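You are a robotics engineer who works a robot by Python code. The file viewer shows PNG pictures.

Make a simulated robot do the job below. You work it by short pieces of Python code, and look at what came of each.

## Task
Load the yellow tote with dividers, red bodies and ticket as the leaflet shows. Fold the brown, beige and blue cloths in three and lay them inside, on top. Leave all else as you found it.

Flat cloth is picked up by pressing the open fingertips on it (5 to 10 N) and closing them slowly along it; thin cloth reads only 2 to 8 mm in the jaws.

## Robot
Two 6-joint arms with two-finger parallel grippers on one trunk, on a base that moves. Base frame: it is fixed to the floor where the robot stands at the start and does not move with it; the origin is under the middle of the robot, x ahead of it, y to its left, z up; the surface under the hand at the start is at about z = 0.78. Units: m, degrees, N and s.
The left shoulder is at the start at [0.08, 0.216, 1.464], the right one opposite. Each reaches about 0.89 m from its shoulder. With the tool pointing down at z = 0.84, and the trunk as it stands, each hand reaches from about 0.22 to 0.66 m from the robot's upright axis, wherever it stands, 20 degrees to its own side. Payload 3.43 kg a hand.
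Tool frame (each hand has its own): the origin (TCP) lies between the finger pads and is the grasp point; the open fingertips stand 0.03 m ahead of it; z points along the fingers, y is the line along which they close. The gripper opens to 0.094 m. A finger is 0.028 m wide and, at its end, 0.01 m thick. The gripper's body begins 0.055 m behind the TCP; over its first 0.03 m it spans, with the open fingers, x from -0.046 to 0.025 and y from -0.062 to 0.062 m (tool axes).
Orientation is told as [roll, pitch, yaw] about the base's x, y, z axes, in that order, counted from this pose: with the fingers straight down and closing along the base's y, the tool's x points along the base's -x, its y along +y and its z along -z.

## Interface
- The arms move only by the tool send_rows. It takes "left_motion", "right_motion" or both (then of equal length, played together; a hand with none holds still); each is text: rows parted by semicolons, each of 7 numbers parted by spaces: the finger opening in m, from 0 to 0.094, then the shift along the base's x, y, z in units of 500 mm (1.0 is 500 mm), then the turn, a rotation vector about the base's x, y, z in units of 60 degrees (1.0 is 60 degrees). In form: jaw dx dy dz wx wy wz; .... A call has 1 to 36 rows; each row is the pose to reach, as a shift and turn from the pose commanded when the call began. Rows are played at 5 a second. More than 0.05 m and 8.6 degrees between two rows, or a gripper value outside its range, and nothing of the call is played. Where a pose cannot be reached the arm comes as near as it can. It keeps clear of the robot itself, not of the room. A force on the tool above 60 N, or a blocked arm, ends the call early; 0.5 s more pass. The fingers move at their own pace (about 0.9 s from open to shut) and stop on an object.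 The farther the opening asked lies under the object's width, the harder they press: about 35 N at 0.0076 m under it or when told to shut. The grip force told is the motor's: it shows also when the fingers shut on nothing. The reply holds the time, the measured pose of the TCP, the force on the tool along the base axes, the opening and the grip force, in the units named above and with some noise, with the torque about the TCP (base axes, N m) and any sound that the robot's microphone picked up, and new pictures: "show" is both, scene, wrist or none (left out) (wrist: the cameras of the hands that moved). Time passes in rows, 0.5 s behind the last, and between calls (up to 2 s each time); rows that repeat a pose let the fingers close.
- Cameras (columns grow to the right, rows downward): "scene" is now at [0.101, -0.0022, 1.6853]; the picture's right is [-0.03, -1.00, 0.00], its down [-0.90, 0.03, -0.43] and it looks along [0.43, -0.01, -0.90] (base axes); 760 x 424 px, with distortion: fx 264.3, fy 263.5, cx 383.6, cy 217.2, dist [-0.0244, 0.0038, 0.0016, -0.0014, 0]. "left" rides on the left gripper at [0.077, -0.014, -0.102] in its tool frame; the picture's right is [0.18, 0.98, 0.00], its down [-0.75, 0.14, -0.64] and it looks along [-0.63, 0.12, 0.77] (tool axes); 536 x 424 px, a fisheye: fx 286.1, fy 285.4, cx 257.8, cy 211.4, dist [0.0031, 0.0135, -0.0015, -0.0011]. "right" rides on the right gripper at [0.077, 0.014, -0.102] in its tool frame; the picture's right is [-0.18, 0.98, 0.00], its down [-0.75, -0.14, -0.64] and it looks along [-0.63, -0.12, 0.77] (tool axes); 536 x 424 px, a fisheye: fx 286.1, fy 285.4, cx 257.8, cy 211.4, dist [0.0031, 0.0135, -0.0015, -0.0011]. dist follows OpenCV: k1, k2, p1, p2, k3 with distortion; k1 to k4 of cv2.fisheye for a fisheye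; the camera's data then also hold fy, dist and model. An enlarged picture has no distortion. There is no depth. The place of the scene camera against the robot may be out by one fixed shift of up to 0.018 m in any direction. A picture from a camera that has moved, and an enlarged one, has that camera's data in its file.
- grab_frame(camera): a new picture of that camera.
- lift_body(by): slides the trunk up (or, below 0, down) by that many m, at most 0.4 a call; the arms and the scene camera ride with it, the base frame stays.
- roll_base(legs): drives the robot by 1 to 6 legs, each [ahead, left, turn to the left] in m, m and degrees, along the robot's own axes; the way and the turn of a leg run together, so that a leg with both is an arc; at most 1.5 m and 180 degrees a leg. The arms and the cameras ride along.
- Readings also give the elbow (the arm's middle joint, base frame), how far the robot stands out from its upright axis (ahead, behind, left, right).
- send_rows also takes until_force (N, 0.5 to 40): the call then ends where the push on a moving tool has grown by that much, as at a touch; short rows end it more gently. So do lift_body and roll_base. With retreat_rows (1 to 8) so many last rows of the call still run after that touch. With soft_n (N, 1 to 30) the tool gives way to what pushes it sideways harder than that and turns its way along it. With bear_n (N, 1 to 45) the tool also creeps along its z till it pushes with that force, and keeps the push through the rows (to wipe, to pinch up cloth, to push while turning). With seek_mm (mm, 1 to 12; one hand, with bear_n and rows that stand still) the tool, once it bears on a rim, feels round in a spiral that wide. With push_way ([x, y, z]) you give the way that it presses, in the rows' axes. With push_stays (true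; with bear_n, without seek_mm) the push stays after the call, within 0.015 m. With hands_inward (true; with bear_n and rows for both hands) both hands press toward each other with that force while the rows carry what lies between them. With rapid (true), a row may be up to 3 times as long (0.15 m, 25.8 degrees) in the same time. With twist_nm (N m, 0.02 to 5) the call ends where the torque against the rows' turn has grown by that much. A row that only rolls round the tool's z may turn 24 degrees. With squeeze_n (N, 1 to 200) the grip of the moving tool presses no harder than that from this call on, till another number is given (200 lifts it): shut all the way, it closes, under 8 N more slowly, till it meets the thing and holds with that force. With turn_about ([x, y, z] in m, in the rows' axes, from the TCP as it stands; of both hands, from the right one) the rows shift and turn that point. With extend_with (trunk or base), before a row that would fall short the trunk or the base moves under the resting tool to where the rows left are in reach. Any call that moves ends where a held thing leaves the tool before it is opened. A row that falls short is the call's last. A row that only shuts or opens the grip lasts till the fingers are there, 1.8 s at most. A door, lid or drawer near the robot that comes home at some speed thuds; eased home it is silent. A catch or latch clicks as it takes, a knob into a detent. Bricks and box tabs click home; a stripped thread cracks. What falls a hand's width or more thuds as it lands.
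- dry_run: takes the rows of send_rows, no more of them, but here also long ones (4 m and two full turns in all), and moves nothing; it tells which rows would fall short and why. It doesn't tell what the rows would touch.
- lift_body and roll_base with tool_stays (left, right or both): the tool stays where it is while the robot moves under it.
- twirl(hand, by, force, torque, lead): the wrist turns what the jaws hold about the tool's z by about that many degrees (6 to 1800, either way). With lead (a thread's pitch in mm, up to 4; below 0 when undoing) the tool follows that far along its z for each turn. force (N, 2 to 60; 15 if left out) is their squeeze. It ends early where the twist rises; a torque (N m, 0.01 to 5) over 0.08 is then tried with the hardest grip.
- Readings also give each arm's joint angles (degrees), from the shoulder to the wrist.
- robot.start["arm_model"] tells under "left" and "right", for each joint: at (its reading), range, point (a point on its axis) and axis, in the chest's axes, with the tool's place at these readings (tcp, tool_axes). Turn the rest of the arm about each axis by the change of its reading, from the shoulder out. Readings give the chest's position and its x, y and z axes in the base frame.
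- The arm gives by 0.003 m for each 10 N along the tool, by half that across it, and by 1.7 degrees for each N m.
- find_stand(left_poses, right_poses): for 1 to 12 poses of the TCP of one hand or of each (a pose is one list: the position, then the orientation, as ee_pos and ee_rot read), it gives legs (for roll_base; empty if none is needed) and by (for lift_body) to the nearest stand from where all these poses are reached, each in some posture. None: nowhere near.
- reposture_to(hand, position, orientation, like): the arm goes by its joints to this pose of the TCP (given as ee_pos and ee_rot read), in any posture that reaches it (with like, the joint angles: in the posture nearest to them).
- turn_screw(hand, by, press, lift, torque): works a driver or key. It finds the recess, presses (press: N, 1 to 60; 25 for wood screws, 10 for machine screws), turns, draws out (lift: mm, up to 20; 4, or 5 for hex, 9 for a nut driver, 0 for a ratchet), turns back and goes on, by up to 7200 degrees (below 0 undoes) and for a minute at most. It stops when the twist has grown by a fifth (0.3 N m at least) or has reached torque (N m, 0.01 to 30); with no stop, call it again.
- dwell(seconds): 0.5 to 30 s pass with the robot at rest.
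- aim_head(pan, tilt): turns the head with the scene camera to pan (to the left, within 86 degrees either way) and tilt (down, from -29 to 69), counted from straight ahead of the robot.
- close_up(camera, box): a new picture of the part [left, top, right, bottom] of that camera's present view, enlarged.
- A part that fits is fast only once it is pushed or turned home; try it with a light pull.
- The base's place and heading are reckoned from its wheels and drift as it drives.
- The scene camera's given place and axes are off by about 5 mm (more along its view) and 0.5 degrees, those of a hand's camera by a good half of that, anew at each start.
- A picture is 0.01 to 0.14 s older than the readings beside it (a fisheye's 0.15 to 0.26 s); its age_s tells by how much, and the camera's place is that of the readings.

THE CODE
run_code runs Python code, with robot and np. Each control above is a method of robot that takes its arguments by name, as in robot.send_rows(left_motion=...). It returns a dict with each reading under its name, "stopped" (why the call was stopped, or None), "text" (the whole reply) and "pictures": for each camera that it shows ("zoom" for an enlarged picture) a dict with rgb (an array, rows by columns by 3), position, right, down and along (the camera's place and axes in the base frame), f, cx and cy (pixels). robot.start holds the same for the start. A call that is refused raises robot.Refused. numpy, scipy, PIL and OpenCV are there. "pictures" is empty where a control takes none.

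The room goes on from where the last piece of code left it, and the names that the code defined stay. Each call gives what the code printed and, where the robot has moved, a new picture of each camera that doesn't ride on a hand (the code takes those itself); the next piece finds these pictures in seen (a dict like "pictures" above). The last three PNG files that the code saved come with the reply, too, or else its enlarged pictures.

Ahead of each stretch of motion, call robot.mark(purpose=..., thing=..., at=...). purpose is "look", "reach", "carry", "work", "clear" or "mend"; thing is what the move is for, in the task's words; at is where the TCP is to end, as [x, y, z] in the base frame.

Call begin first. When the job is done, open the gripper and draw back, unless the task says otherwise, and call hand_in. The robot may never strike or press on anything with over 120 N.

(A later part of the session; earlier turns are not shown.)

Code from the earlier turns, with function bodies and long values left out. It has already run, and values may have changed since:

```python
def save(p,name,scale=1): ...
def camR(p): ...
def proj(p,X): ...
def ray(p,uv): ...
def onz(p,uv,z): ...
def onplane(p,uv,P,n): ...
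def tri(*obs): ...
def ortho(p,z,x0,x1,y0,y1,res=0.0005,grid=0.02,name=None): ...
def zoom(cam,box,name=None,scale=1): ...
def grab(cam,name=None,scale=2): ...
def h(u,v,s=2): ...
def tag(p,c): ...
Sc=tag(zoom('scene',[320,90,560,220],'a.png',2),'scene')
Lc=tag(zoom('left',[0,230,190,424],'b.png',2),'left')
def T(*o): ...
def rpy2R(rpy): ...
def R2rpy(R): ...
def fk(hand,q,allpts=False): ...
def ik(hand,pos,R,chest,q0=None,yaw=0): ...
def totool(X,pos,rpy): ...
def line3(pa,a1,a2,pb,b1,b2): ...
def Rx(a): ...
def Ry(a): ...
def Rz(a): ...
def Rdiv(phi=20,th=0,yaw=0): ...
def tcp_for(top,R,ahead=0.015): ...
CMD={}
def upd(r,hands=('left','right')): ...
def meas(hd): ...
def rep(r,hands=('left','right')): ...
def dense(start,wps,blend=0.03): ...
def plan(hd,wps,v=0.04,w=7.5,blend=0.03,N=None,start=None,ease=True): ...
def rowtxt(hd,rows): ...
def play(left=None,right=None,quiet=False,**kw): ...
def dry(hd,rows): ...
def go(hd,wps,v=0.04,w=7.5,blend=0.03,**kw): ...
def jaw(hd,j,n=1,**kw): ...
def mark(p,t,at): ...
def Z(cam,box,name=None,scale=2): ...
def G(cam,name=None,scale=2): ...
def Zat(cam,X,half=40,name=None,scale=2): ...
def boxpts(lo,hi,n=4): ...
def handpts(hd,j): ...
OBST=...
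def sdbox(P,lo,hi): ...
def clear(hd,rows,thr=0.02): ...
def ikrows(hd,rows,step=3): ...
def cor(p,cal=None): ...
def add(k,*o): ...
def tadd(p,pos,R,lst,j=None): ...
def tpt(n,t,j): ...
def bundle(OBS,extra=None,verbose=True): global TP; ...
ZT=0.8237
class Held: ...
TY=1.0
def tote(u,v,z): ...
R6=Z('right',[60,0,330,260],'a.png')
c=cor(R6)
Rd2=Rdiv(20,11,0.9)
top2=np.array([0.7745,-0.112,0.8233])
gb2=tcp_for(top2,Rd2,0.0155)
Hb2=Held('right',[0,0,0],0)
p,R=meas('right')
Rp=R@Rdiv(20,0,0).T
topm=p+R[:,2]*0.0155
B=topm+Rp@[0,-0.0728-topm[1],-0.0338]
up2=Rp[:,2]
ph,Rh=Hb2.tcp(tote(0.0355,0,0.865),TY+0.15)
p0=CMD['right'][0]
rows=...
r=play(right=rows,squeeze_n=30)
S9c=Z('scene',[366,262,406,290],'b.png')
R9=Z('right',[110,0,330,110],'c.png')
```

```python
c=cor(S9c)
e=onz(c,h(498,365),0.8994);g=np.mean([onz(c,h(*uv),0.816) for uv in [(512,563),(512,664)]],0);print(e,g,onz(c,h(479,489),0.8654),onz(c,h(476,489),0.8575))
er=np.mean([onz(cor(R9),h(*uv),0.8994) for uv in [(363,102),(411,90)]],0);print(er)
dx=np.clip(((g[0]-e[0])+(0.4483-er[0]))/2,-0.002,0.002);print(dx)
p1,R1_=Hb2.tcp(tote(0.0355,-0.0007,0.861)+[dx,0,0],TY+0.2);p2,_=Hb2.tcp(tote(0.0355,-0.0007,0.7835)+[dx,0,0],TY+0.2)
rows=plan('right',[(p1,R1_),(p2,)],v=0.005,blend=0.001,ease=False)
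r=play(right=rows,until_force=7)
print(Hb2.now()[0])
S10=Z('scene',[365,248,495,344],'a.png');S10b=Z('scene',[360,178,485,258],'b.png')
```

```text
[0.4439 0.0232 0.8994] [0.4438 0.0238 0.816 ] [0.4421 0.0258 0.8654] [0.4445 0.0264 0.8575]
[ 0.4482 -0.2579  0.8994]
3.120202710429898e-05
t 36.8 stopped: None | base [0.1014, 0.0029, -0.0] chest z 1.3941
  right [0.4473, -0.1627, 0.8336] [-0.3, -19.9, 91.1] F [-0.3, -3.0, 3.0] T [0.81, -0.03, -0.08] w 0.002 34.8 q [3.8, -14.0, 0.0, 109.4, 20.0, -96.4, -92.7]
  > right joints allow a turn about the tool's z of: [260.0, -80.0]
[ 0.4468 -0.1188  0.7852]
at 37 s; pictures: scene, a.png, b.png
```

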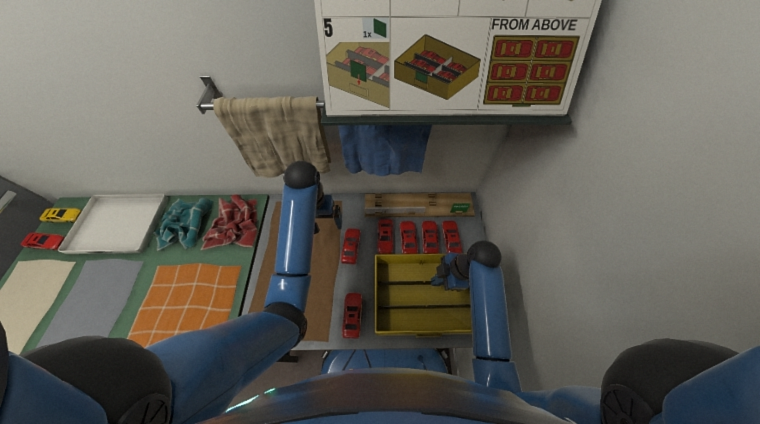

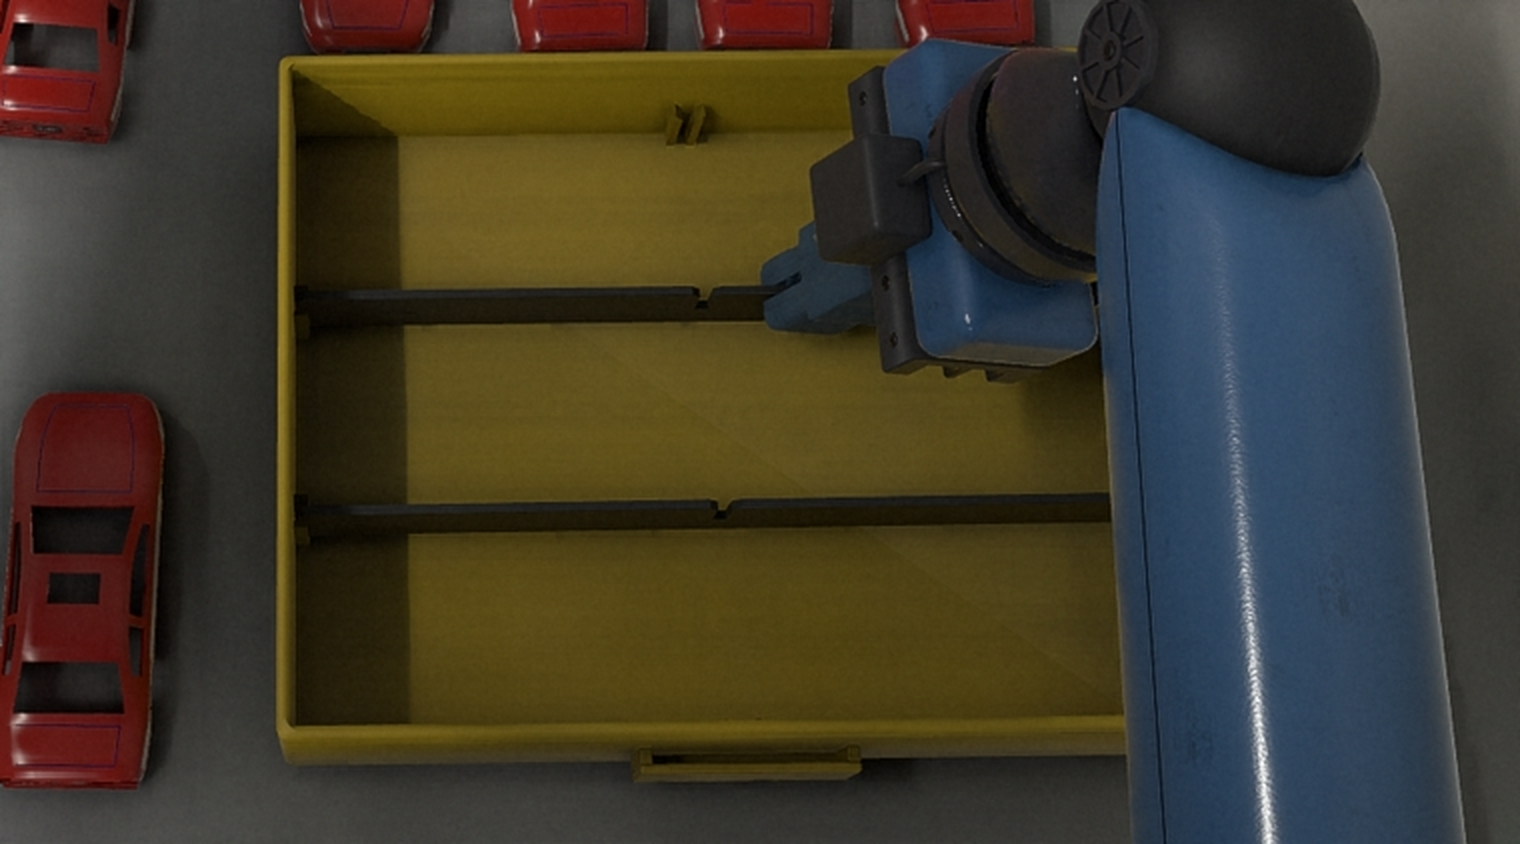

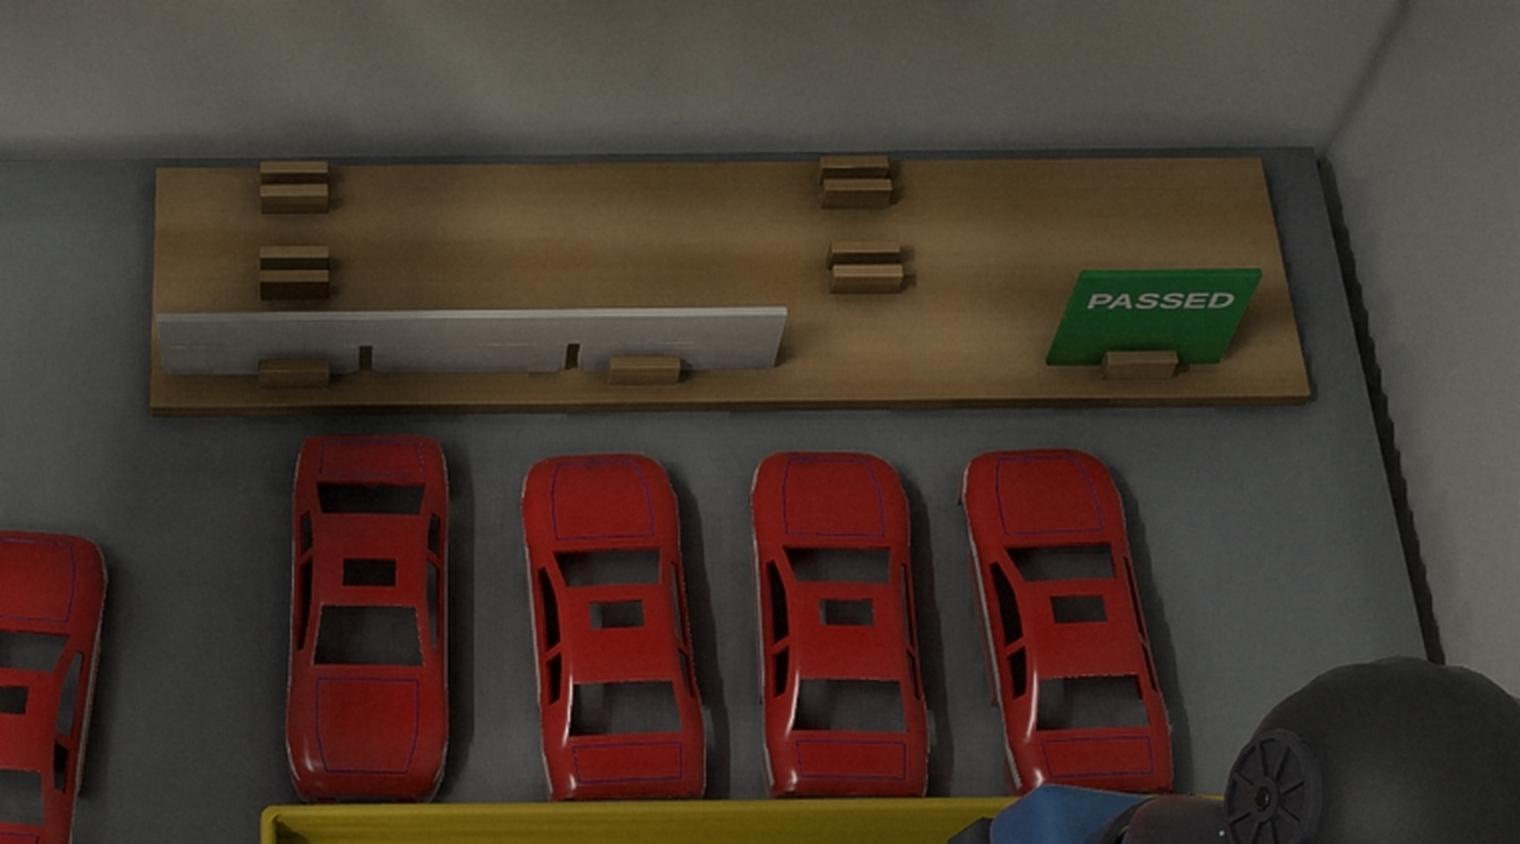

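```python
c1_=cor(Sc);c2_=cor(Lc)
curve=[(411,212),(450,218),(500,220),(545,217),(582,212),(610,218),(650,223),(690,227)]
cs=np.array([np.interp(np.linspace(0,7,300),range(8),np.array(curve)[:,k]) for k in (0,1)]).T
for uv in [(570,477),(520,478),(480,490),(440,489),(400,497),(360,493)]:
    b=min((tri((c1_,h(*uv)),(c2_,h(*q))) for q in cs),key=lambda t:t[1][0]);print(uv,b)
c=cor(S10b);a=onz(c,h(157,317),ZT);b=onz(c,h(787,311),ZT);print(a,b)
Rw=Rdiv(15,11,0.92)
wc=(a+b)/2
topw=np.array([wc[0]-0.0045,wc[1]-0.010,0.8233]);gw=tcp_for(topw,Rw,0.0155);hov=gw-Rw[:,2]*0.032
p0=CMD['right'][0]
rows=plan('right',[(p0+[0,-0.006,0.03],None,0.024),(p0+[0.025,0.005,0.08],None,0.026),([0.57,-0.095,0.905],),([0.65,-0.065,0.875],Rw),(hov,)],v=[0.025,0.04,0.045,0.045,0.03],start=[p0,CMD['right'][1],0.022])
r2=plan('right',[(gw,)],start=rows[-1],v=0.012)
print(topw,len(rows),clear('right',rows+r2),ikrows('right',rows+r2))
```

```text
(570, 477) (array([ 0.7288, -0.0864,  0.9923]), [0.0, 0.0])
(520, 478) (array([ 0.7321, -0.0595,  0.9877]), [0.0, 0.0])
(480, 490) (array([ 0.7237, -0.0374,  0.9875]), [0.0, 0.0])
(440, 489) (array([ 0.7221, -0.0154,  0.9901]), [0.0, 0.0])
(400, 497) (array([0.7126, 0.0063, 0.9944]), [0.0001, 0.0001])
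(360, 493) (array([0.7079, 0.0253, 0.999 ]), [0.0036, 0.0036])
[0.7058 0.0716 0.8237] [ 0.7088 -0.1394  0.8237]
[ 0.7028 -0.0439  0.8233] 10 {('fing', 'tF'): (0.0139, 4), ('body', 'towelB'): (0.0075, 8), ('wrist', 'towelB'): (-0.0006, 13)} ([np.float64(0.0), np.float64(0.0), np.float64(0.0), np.float64(0.0), np.float64(0.0), np.float64(0.0)], array([-13.,  24.,   0.,  65.,  13., -75., -81.]))
at 37 s; pictures: none, as the robot has not moved
```

```python
OBST['towelB']=([0.718,-0.109,0.987],[0.83,-0.01,1.28]);OBST['towelB2']=([0.706,-0.01,0.987],[0.83,0.125,1.28])
mark('clear','dividers',p0+[0,0,0.075])
r=jaw('right',0.022,quiet=True)
mark('reach','dividers',gw)
r=play(right=rows)
R11=Z('right',[130,0,400,260],'a.png');S11=Z('scene',[365,248,495,344],'b.png')
c=cor(R11);print(proj(c,[[0.7088,-0.1394,ZT],[0.7073,-0.034,ZT]])*2)
```

```text
t 40.0 stopped: None | base [0.1014, 0.0029, -0.0] chest z 1.3939
  right [0.6951, -0.0561, 0.8683] [-11.4, -14.7, 93.9] F [-1.0, -1.1, -1.7] T [0.19, -0.29, -0.1] w 0.0259 0.0 q [-12.4, 21.8, 0.0, 73.4, 12.6, -81.6, -80.3]
  > right joints allow a turn about the tool's z of: [250.0, -90.0]
[[296.3883  61.3982]
 [481.6963 735.8573]]
at 40 s; pictures: scene, a.png, b.png
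```

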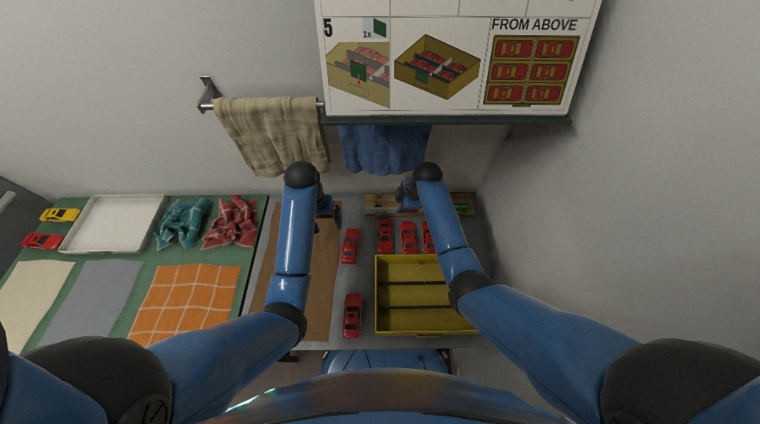

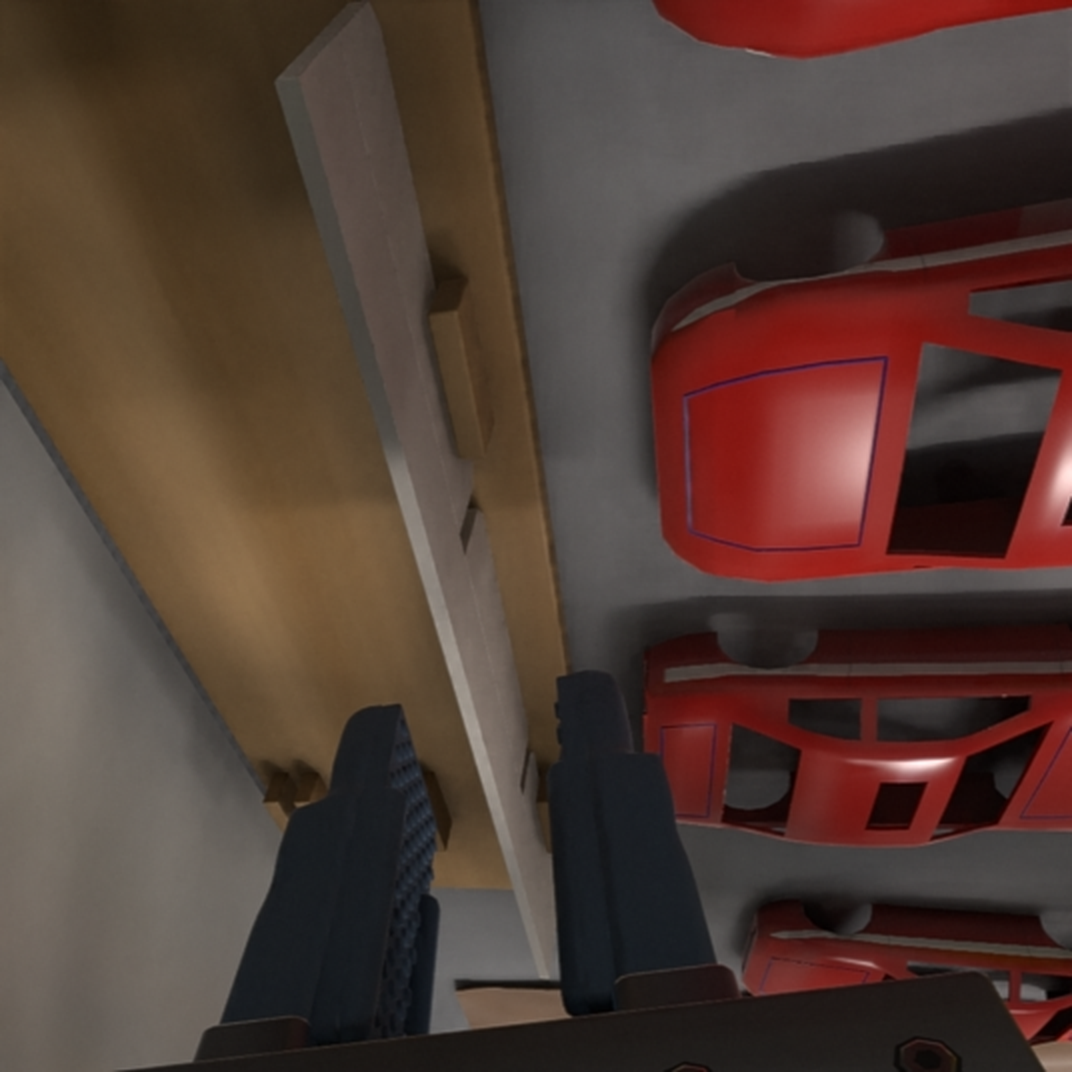

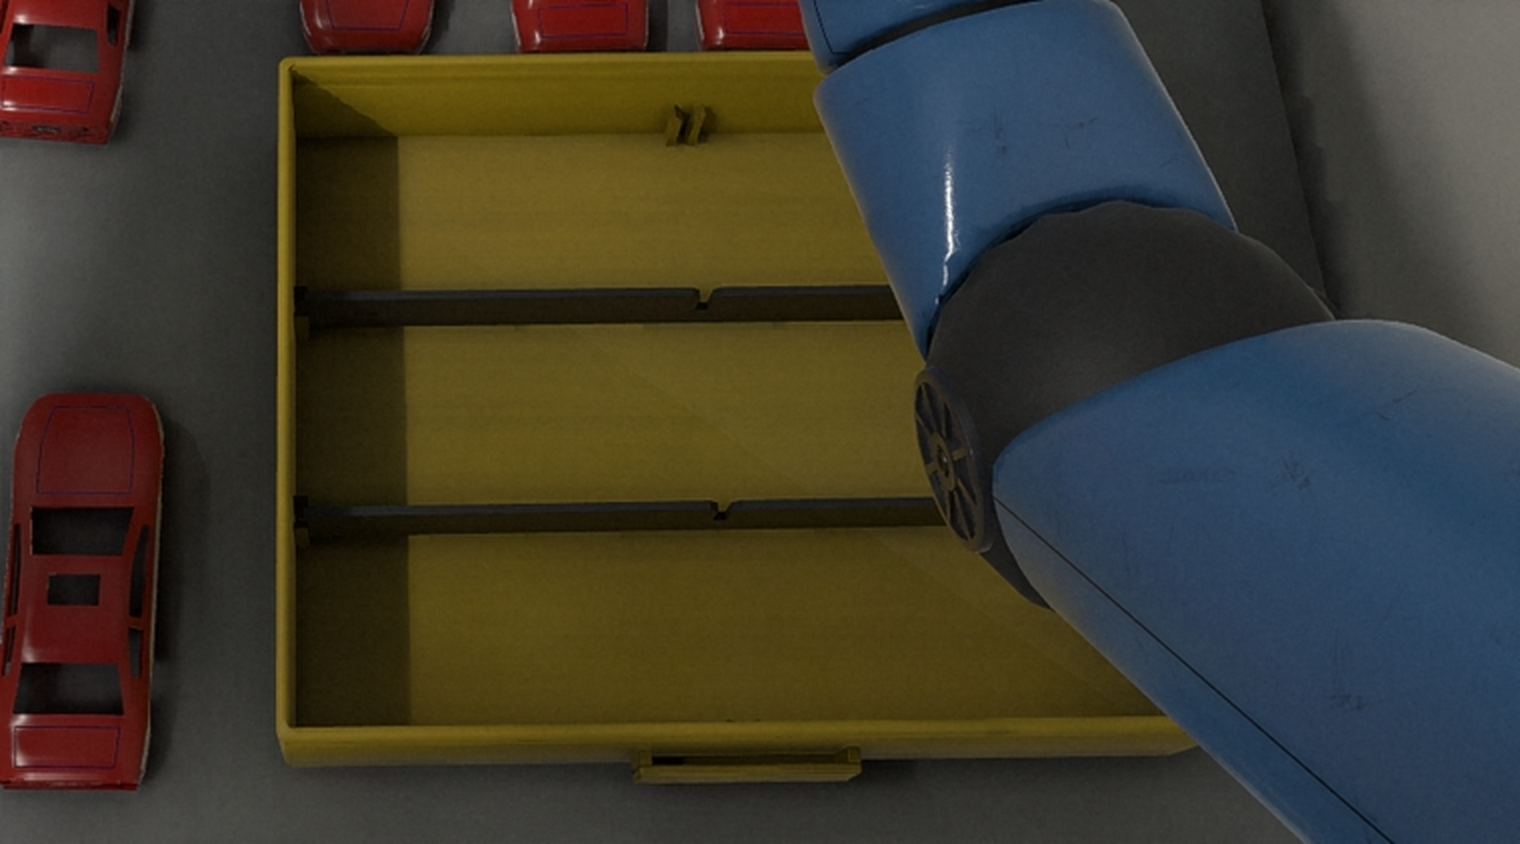

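```python
r=go('right',[(gw,)],v=0.006,until_force=7)
assert not r['stopped']
r=jaw('right',0.0,squeeze_n=30)
p,R=meas('right');Rp=R@Rdiv(15,0,0).T
topm=p+R[:,2]*0.0155;B=topm+Rp@[0,wc[1]-topm[1],-0.0338]
Hw=Held('right',B,0);Hw.R=R.T@Rp;print(B)
p0=CMD['right'][0];up2=Rp[:,2]
ph,Rh=Hw.tcp(tote(0,0,0.865),TY-90)
pm,Rm=Hw.tcp([0.635,-0.05,0.868],-8)
pn,Rn=Hw.tcp(tote(0.04,0.008,0.878),TY-82)
rows=plan('right',[(p0+up2*0.02,),(p0+[-0.03,-0.003,0.042],),(pm,Rm),(pn,Rn),(ph,Rh)],v=[0.008,0.02,0.035,0.045,0.03],blend=0.015)
print(len(rows),clear('right',rows),ikrows('right',rows))
ends=np.array([[(p+R@(Hw.p+Hw.R@[0,s*0.106,0])) for s in(-1,1)] for p,R,j in rows]);print(ends.reshape(-1,6).round(3))
```

```text
t 41.9 stopped: None | base [0.1014, 0.0029, -0.0] chest z 1.3939
  right [0.7004, -0.0469, 0.8383] [-11.5, -14.7, 93.9] F [-1.0, -0.9, -1.0] T [0.18, -0.3, -0.07] w 0.0259 0.1 q [-13.3, 23.5, 0.0, 65.3, 12.7, -75.1, -80.9]
  > right joints allow a turn about the tool's z of: [250.0, -90.0]
t 43.2 stopped: None | base [0.1014, 0.0029, -0.0] chest z 1.394
  right [0.7006, -0.0479, 0.8381] [-11.2, -14.7, 93.8] F [-0.2, -0.3, 0.0] T [0.14, -0.11, -0.1] w 0.0022 34.7 q [-13.2, 23.8, 0.0, 64.9, 12.8, -75.3, -80.9]
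  > right joints allow a turn about the tool's z of: [250.0, -90.0]
[ 0.7095 -0.0338  0.7902]
19 {('wrist', 'towelB'): (0.0066, 0), ('body', 'towelB'): (0.0139, 3)} ([np.float64(0.0), np.float64(0.0), np.float64(0.0), np.float64(0.0), np.float64(0.0), np.float64(0.0), np.float64(0.0), np.float64(0.0)], array([-30., -26.,   0., 133.,  -7., -94.,  28.]))
[[ 0.71  -0.14   0.794  0.707  0.072  0.794]
 [ 0.709 -0.14   0.802  0.705  0.072  0.802]
 [ 0.706 -0.14   0.809  0.702  0.072  0.809]
 [ 0.692 -0.142  0.823  0.688  0.07   0.823]
 [ 0.673 -0.145  0.837  0.674  0.067  0.837]
 [ 0.641 -0.151  0.855  0.659  0.06   0.856]
 [ 0.609 -0.156  0.868  0.648  0.052  0.868]
 [ 0.578 -0.158  0.869  0.643  0.044  0.869]
 [ 0.548 -0.159  0.87   0.638  0.033  0.87 ]
 [ 0.518 -0.158  0.871  0.632  0.021  0.871]
 [ 0.489 -0.156  0.872  0.624  0.007  0.872]
 [ 0.461 -0.153  0.873  0.616 -0.008  0.873]
 [ 0.434 -0.148  0.874  0.606 -0.025  0.874]
 [ 0.408 -0.143  0.875  0.594 -0.043  0.875]
 [ 0.383 -0.137  0.876  0.581 -0.061  0.876]
 [ 0.36  -0.131  0.877  0.566 -0.081  0.877]
 [ 0.337 -0.125  0.875  0.547 -0.099  0.875]
 [ 0.314 -0.122  0.868  0.526 -0.112  0.868]
 [ 0.305 -0.121  0.865  0.517 -0.117  0.865]]
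at 43 s; pictures: scene
```

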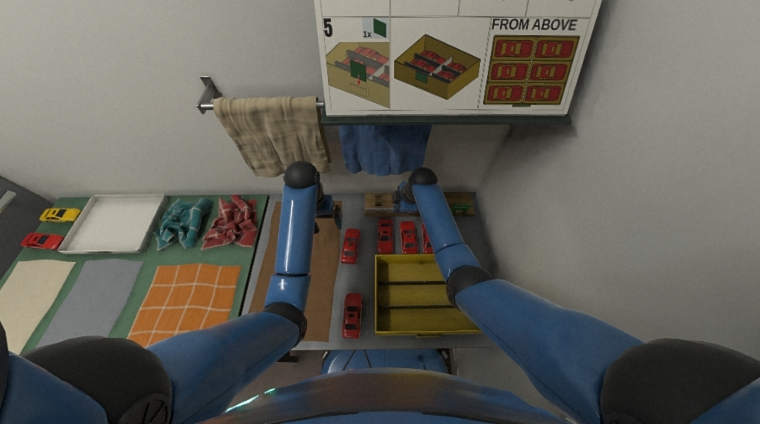

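```python
mark('carry','dividers',Hw.tcp(tote(0,0,0.786),TY-90)[0])
r=play(right=rows)
print(Hw.now())
S12=Z('scene',[385,240,475,344],'a.png');R12=Z('right',[130,0,400,200],'b.png');S12b=Z('scene',[360,178,485,258],'c.png')
```

```text
t 47.4 stopped: None | base [0.1013, 0.0029, -0.0] chest z 1.3939
  right [0.3972, -0.1194, 0.9137] [-0.1, -15.0, 1.1] F [0.0, -0.2, -1.0] T [-0.01, -0.13, -0.18] w 0.002 34.9 q [-30.3, -25.9, 0.0, 133.4, -7.4, -94.4, 27.8]
  > right joints allow a turn about the tool's z of: [140.0, -200.0]
(array([ 0.4111, -0.1192,  0.8649]), array([[ 0.0187,  0.9998, -0.    ],
       [-0.9998,  0.0187,  0.0017],
       [ 0.0017,  0.    ,  1.    ]]))
at 47 s; pictures: scene, a.png, b.png, c.png
```

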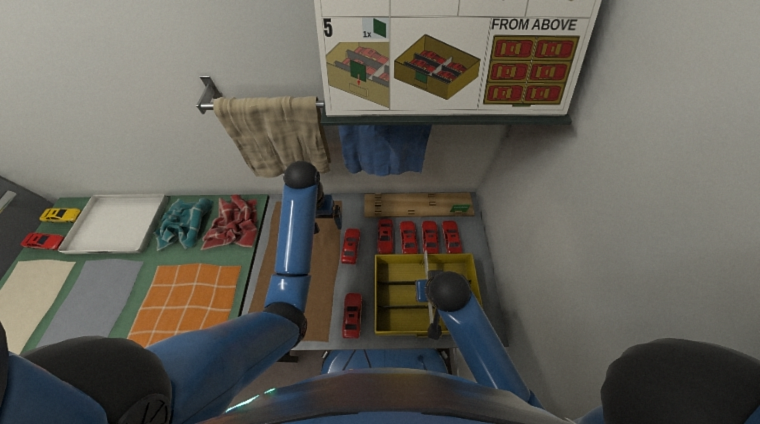

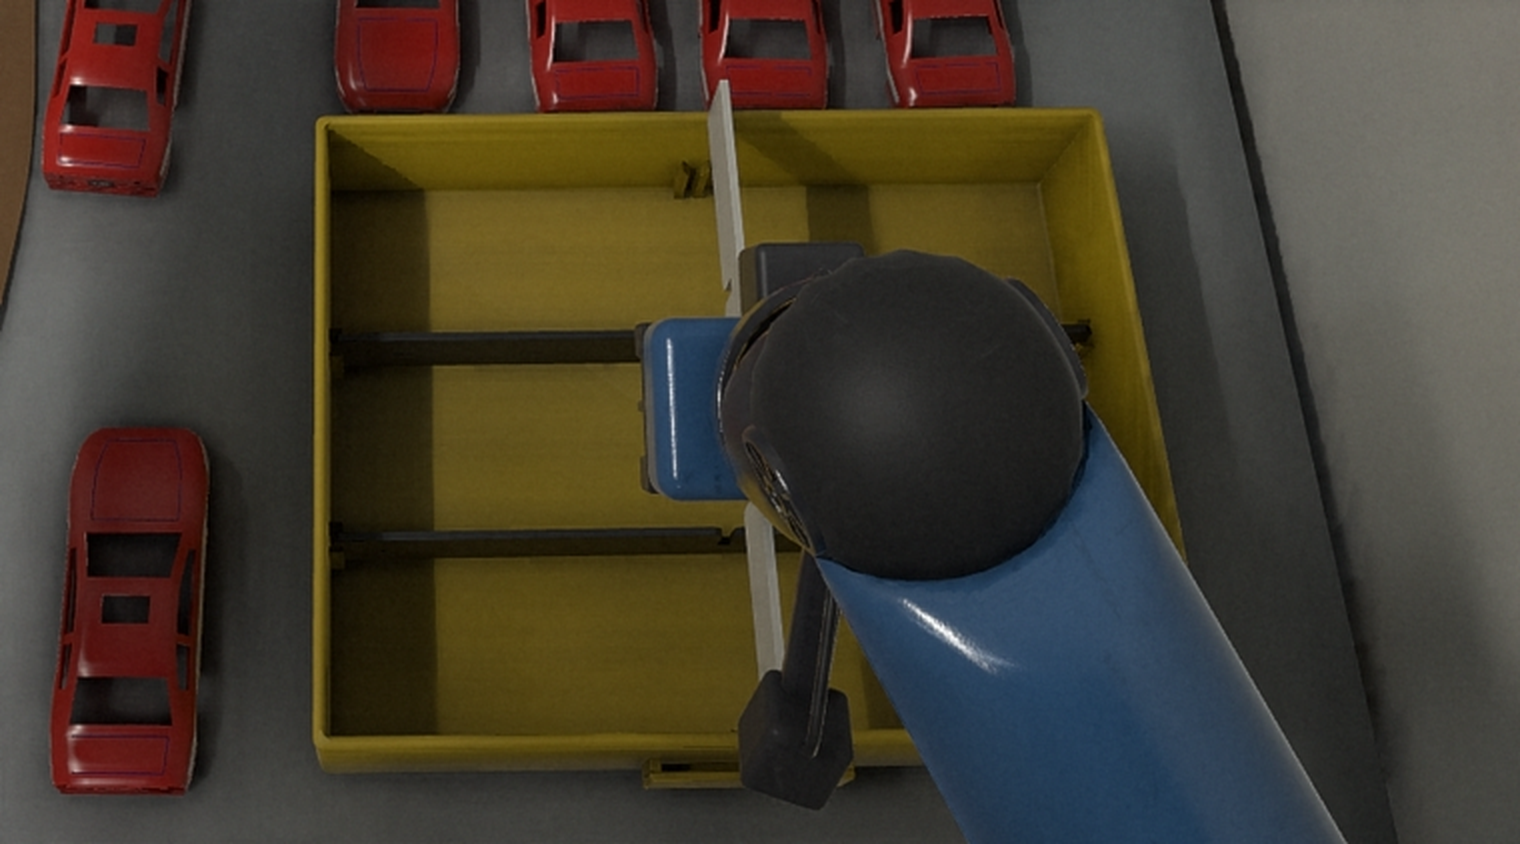

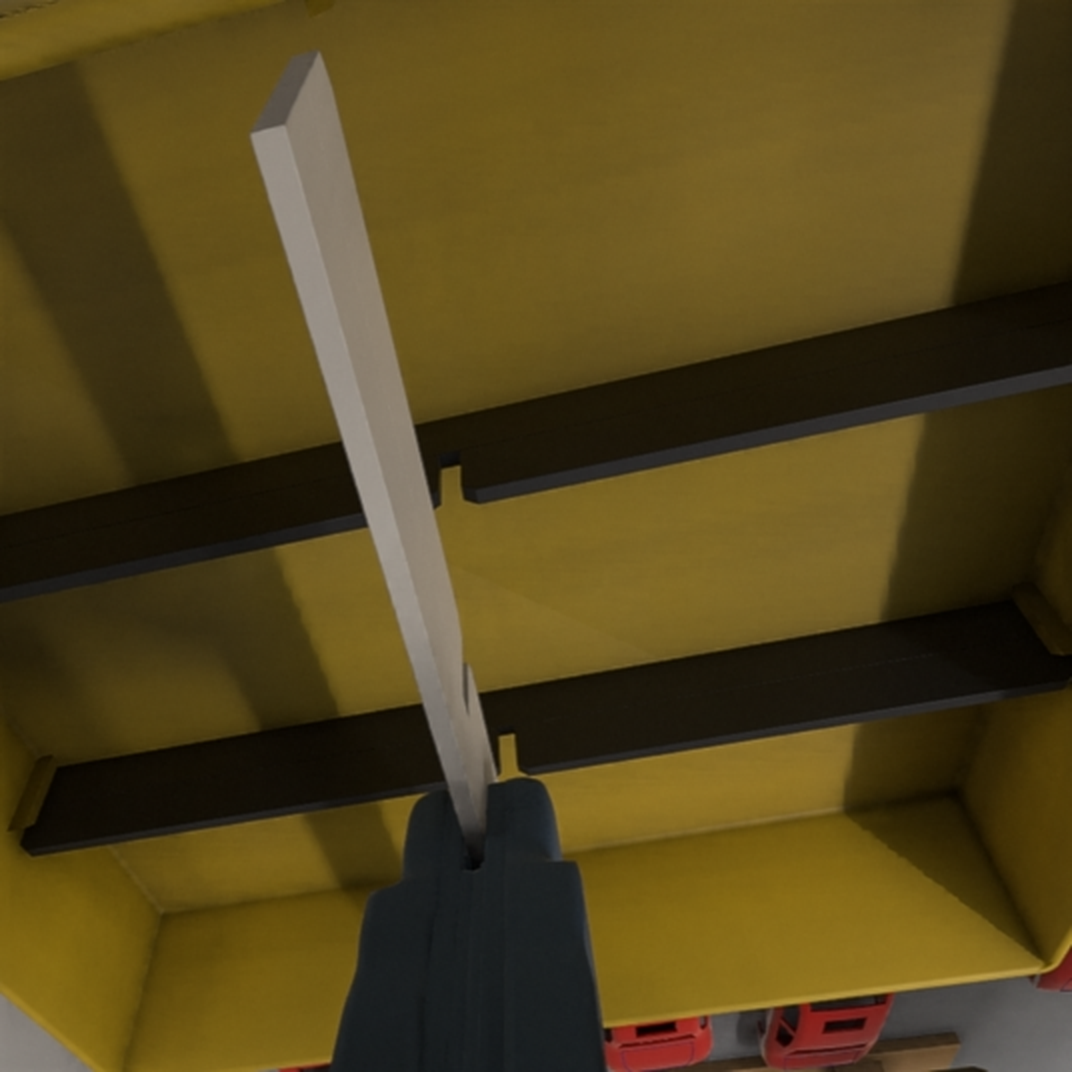

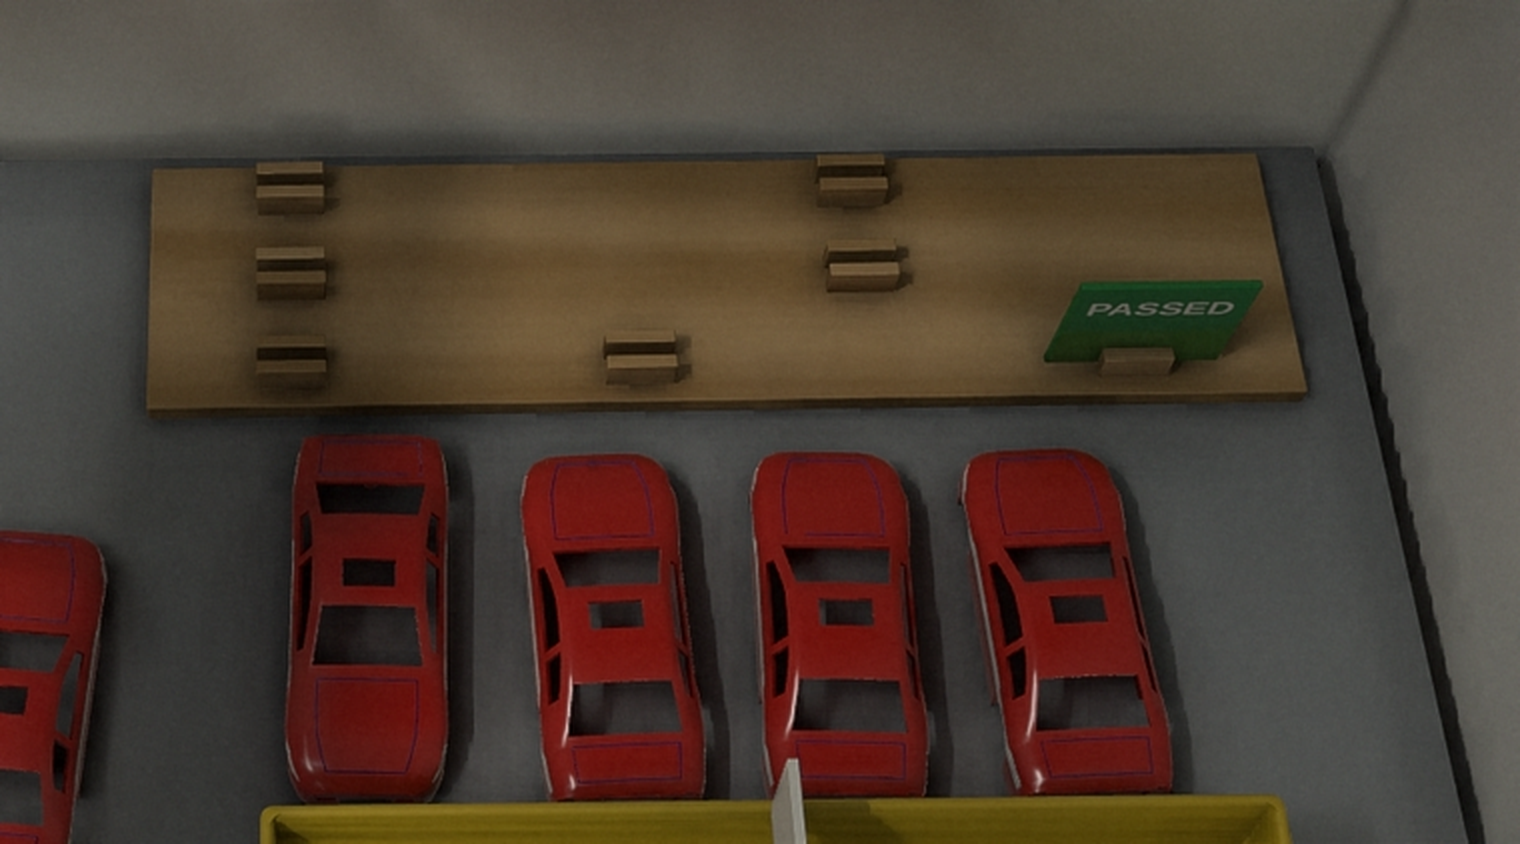

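```python
c=cor(R12);print('near end top',np.mean([onz(c,h(*uv),0.8987) for uv in [(251,132),(286,123)]],0))
print('top line',onz(c,h(474,845),0.8987))
print('notch near',onz(c,h(451,461),0.803),'far',onz(c,h(507,735),0.803), 'tops',onz(c,h(700,457),0.82),onz(c,h(800,732),0.82))
print('near wall floor',onz(c,h(150,45),0.786),'far wall floor',onz(c,h(700,832),0.786),'far rim',onz(c,h(700,1004),0.8575))
c=cor(S12);print('far end top',onz(c,h(724,81),0.8987),'bottom',onz(c,h(708,113),0.868),'rim far outer/inner',onz(c,h(690,113),0.8575),onz(c,h(690,121),0.8575),'near inner/outer',onz(c,h(600,734),0.8575),onz(c,h(600,744),0.8575))
S12c=Z('scene',[410,244,446,270],'a.png')
R12b=Z('right',[150,0,250,60],'b.png')
```

```text
near end top [ 0.3045 -0.1216  0.8987]
top line [ 0.3883 -0.1205  0.8987]
notch near [ 0.3726 -0.1198  0.803 ] far [ 0.4455 -0.1191  0.803 ] tops [ 0.3731 -0.071   0.82  ] [ 0.4456 -0.0426  0.82  ]
near wall floor [ 0.3088 -0.1567  0.786 ] far wall floor [ 0.5144 -0.0599  0.786 ] far rim [ 0.5127 -0.0727  0.8575]
far end top [ 0.5162 -0.1169  0.8987] bottom [ 0.5161 -0.1151  0.868 ] rim far outer/inner [ 0.5203 -0.11    0.8575] [ 0.517  -0.1097  0.8575] near inner/outer [ 0.3029 -0.0661  0.8575] [ 0.2999 -0.0659  0.8575]
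at 47 s; pictures: a.png, b.png
```

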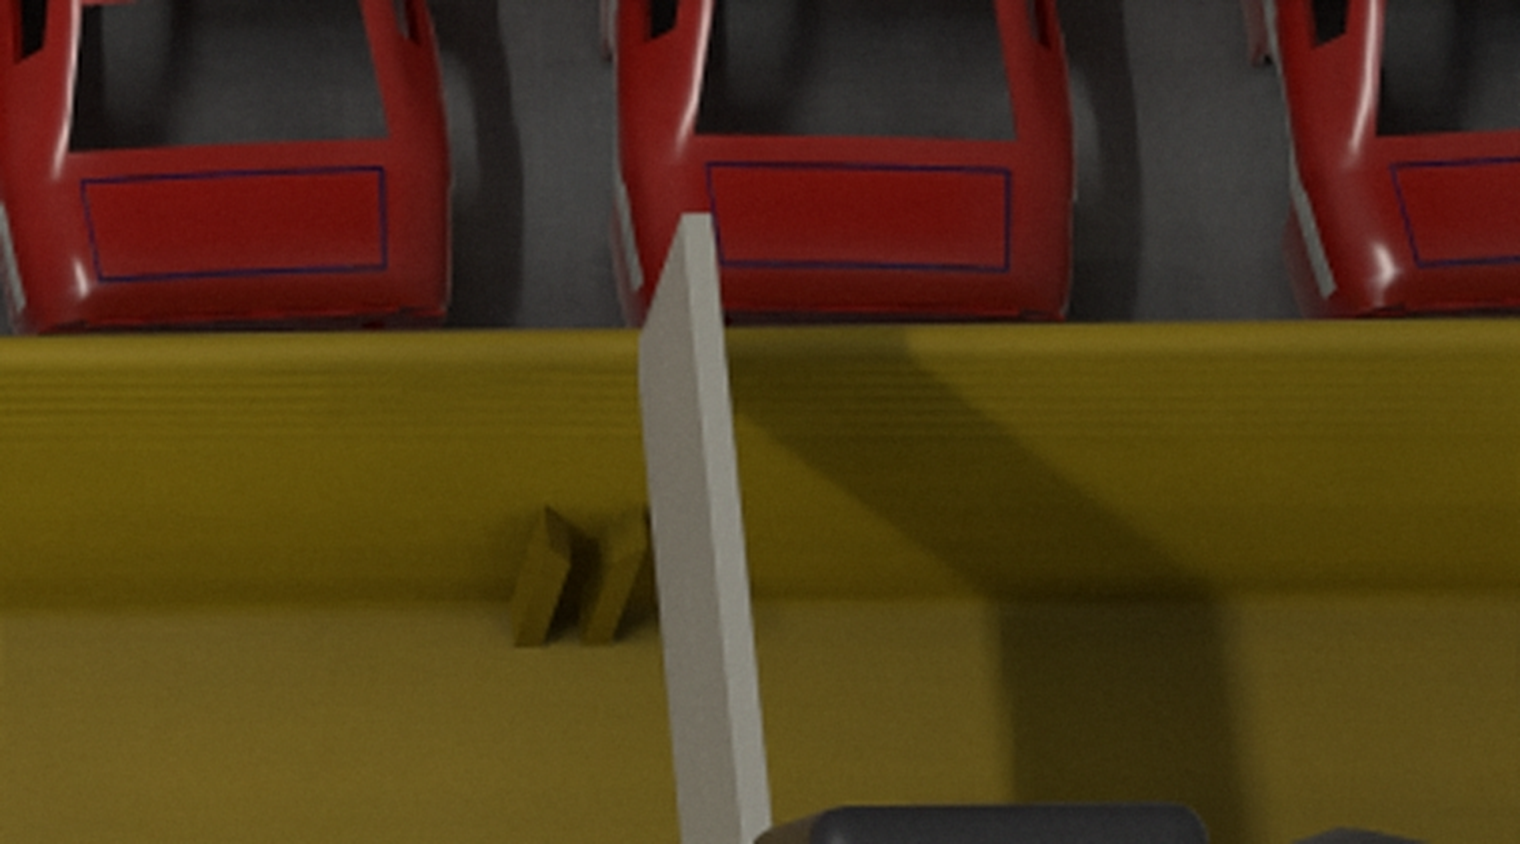

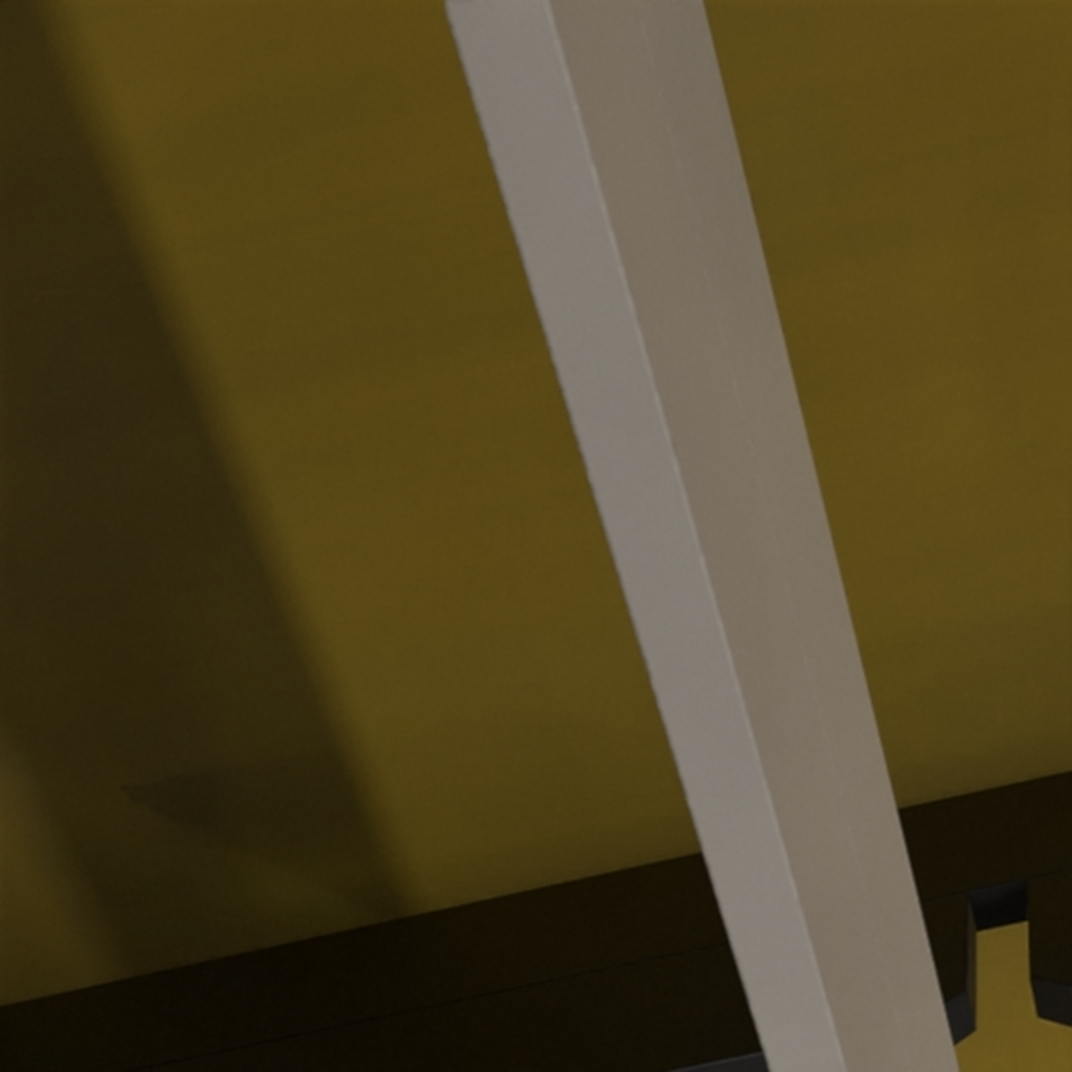

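```python
p1,R1_=Hw.tcp(tote(0,0.0002,0.861),TY-90.2);p2,_=Hw.tcp(tote(0,0.0002,0.7832),TY-90.2)
rows=plan('right',[(p1,R1_),(p2,)],v=0.005,blend=0.001,ease=False)
print(clear('right',rows))
r=play(right=rows,until_force=8)
print(Hw.now()[0])
S13=Z('scene',[365,248,495,344],'a.png');R13=Z('right',[130,0,400,260],'b.png')
```

```text
{}
t 51.7 stopped: stopped in row 17 (right hand): the force on the tool changed by as much as was asked; the commanded pose now lies on the row's line, as far along as the tool got | base [0.1013, 0.0029, -0.0] chest z 1.3939
  right [0.3974, -0.1187, 0.8344] [-0.1, -15.1, 0.8] F [0.2, -1.7, -0.5] T [0.22, -0.24, 0.08] w 0.002 34.5 q [-30.5, -26.7, 0.0, 119.5, -7.7, -79.9, 30.2]
  > right joints allow a turn about the tool's z of: [140.0, -200.0]
  > stopped in row 17 (right hand): the force on the tool changed by as much as was asked; the commanded pose now lies on the row's line, as far along as the tool got
[ 0.4114 -0.1186  0.7857]
at 52 s; pictures: scene, a.png, b.png
```

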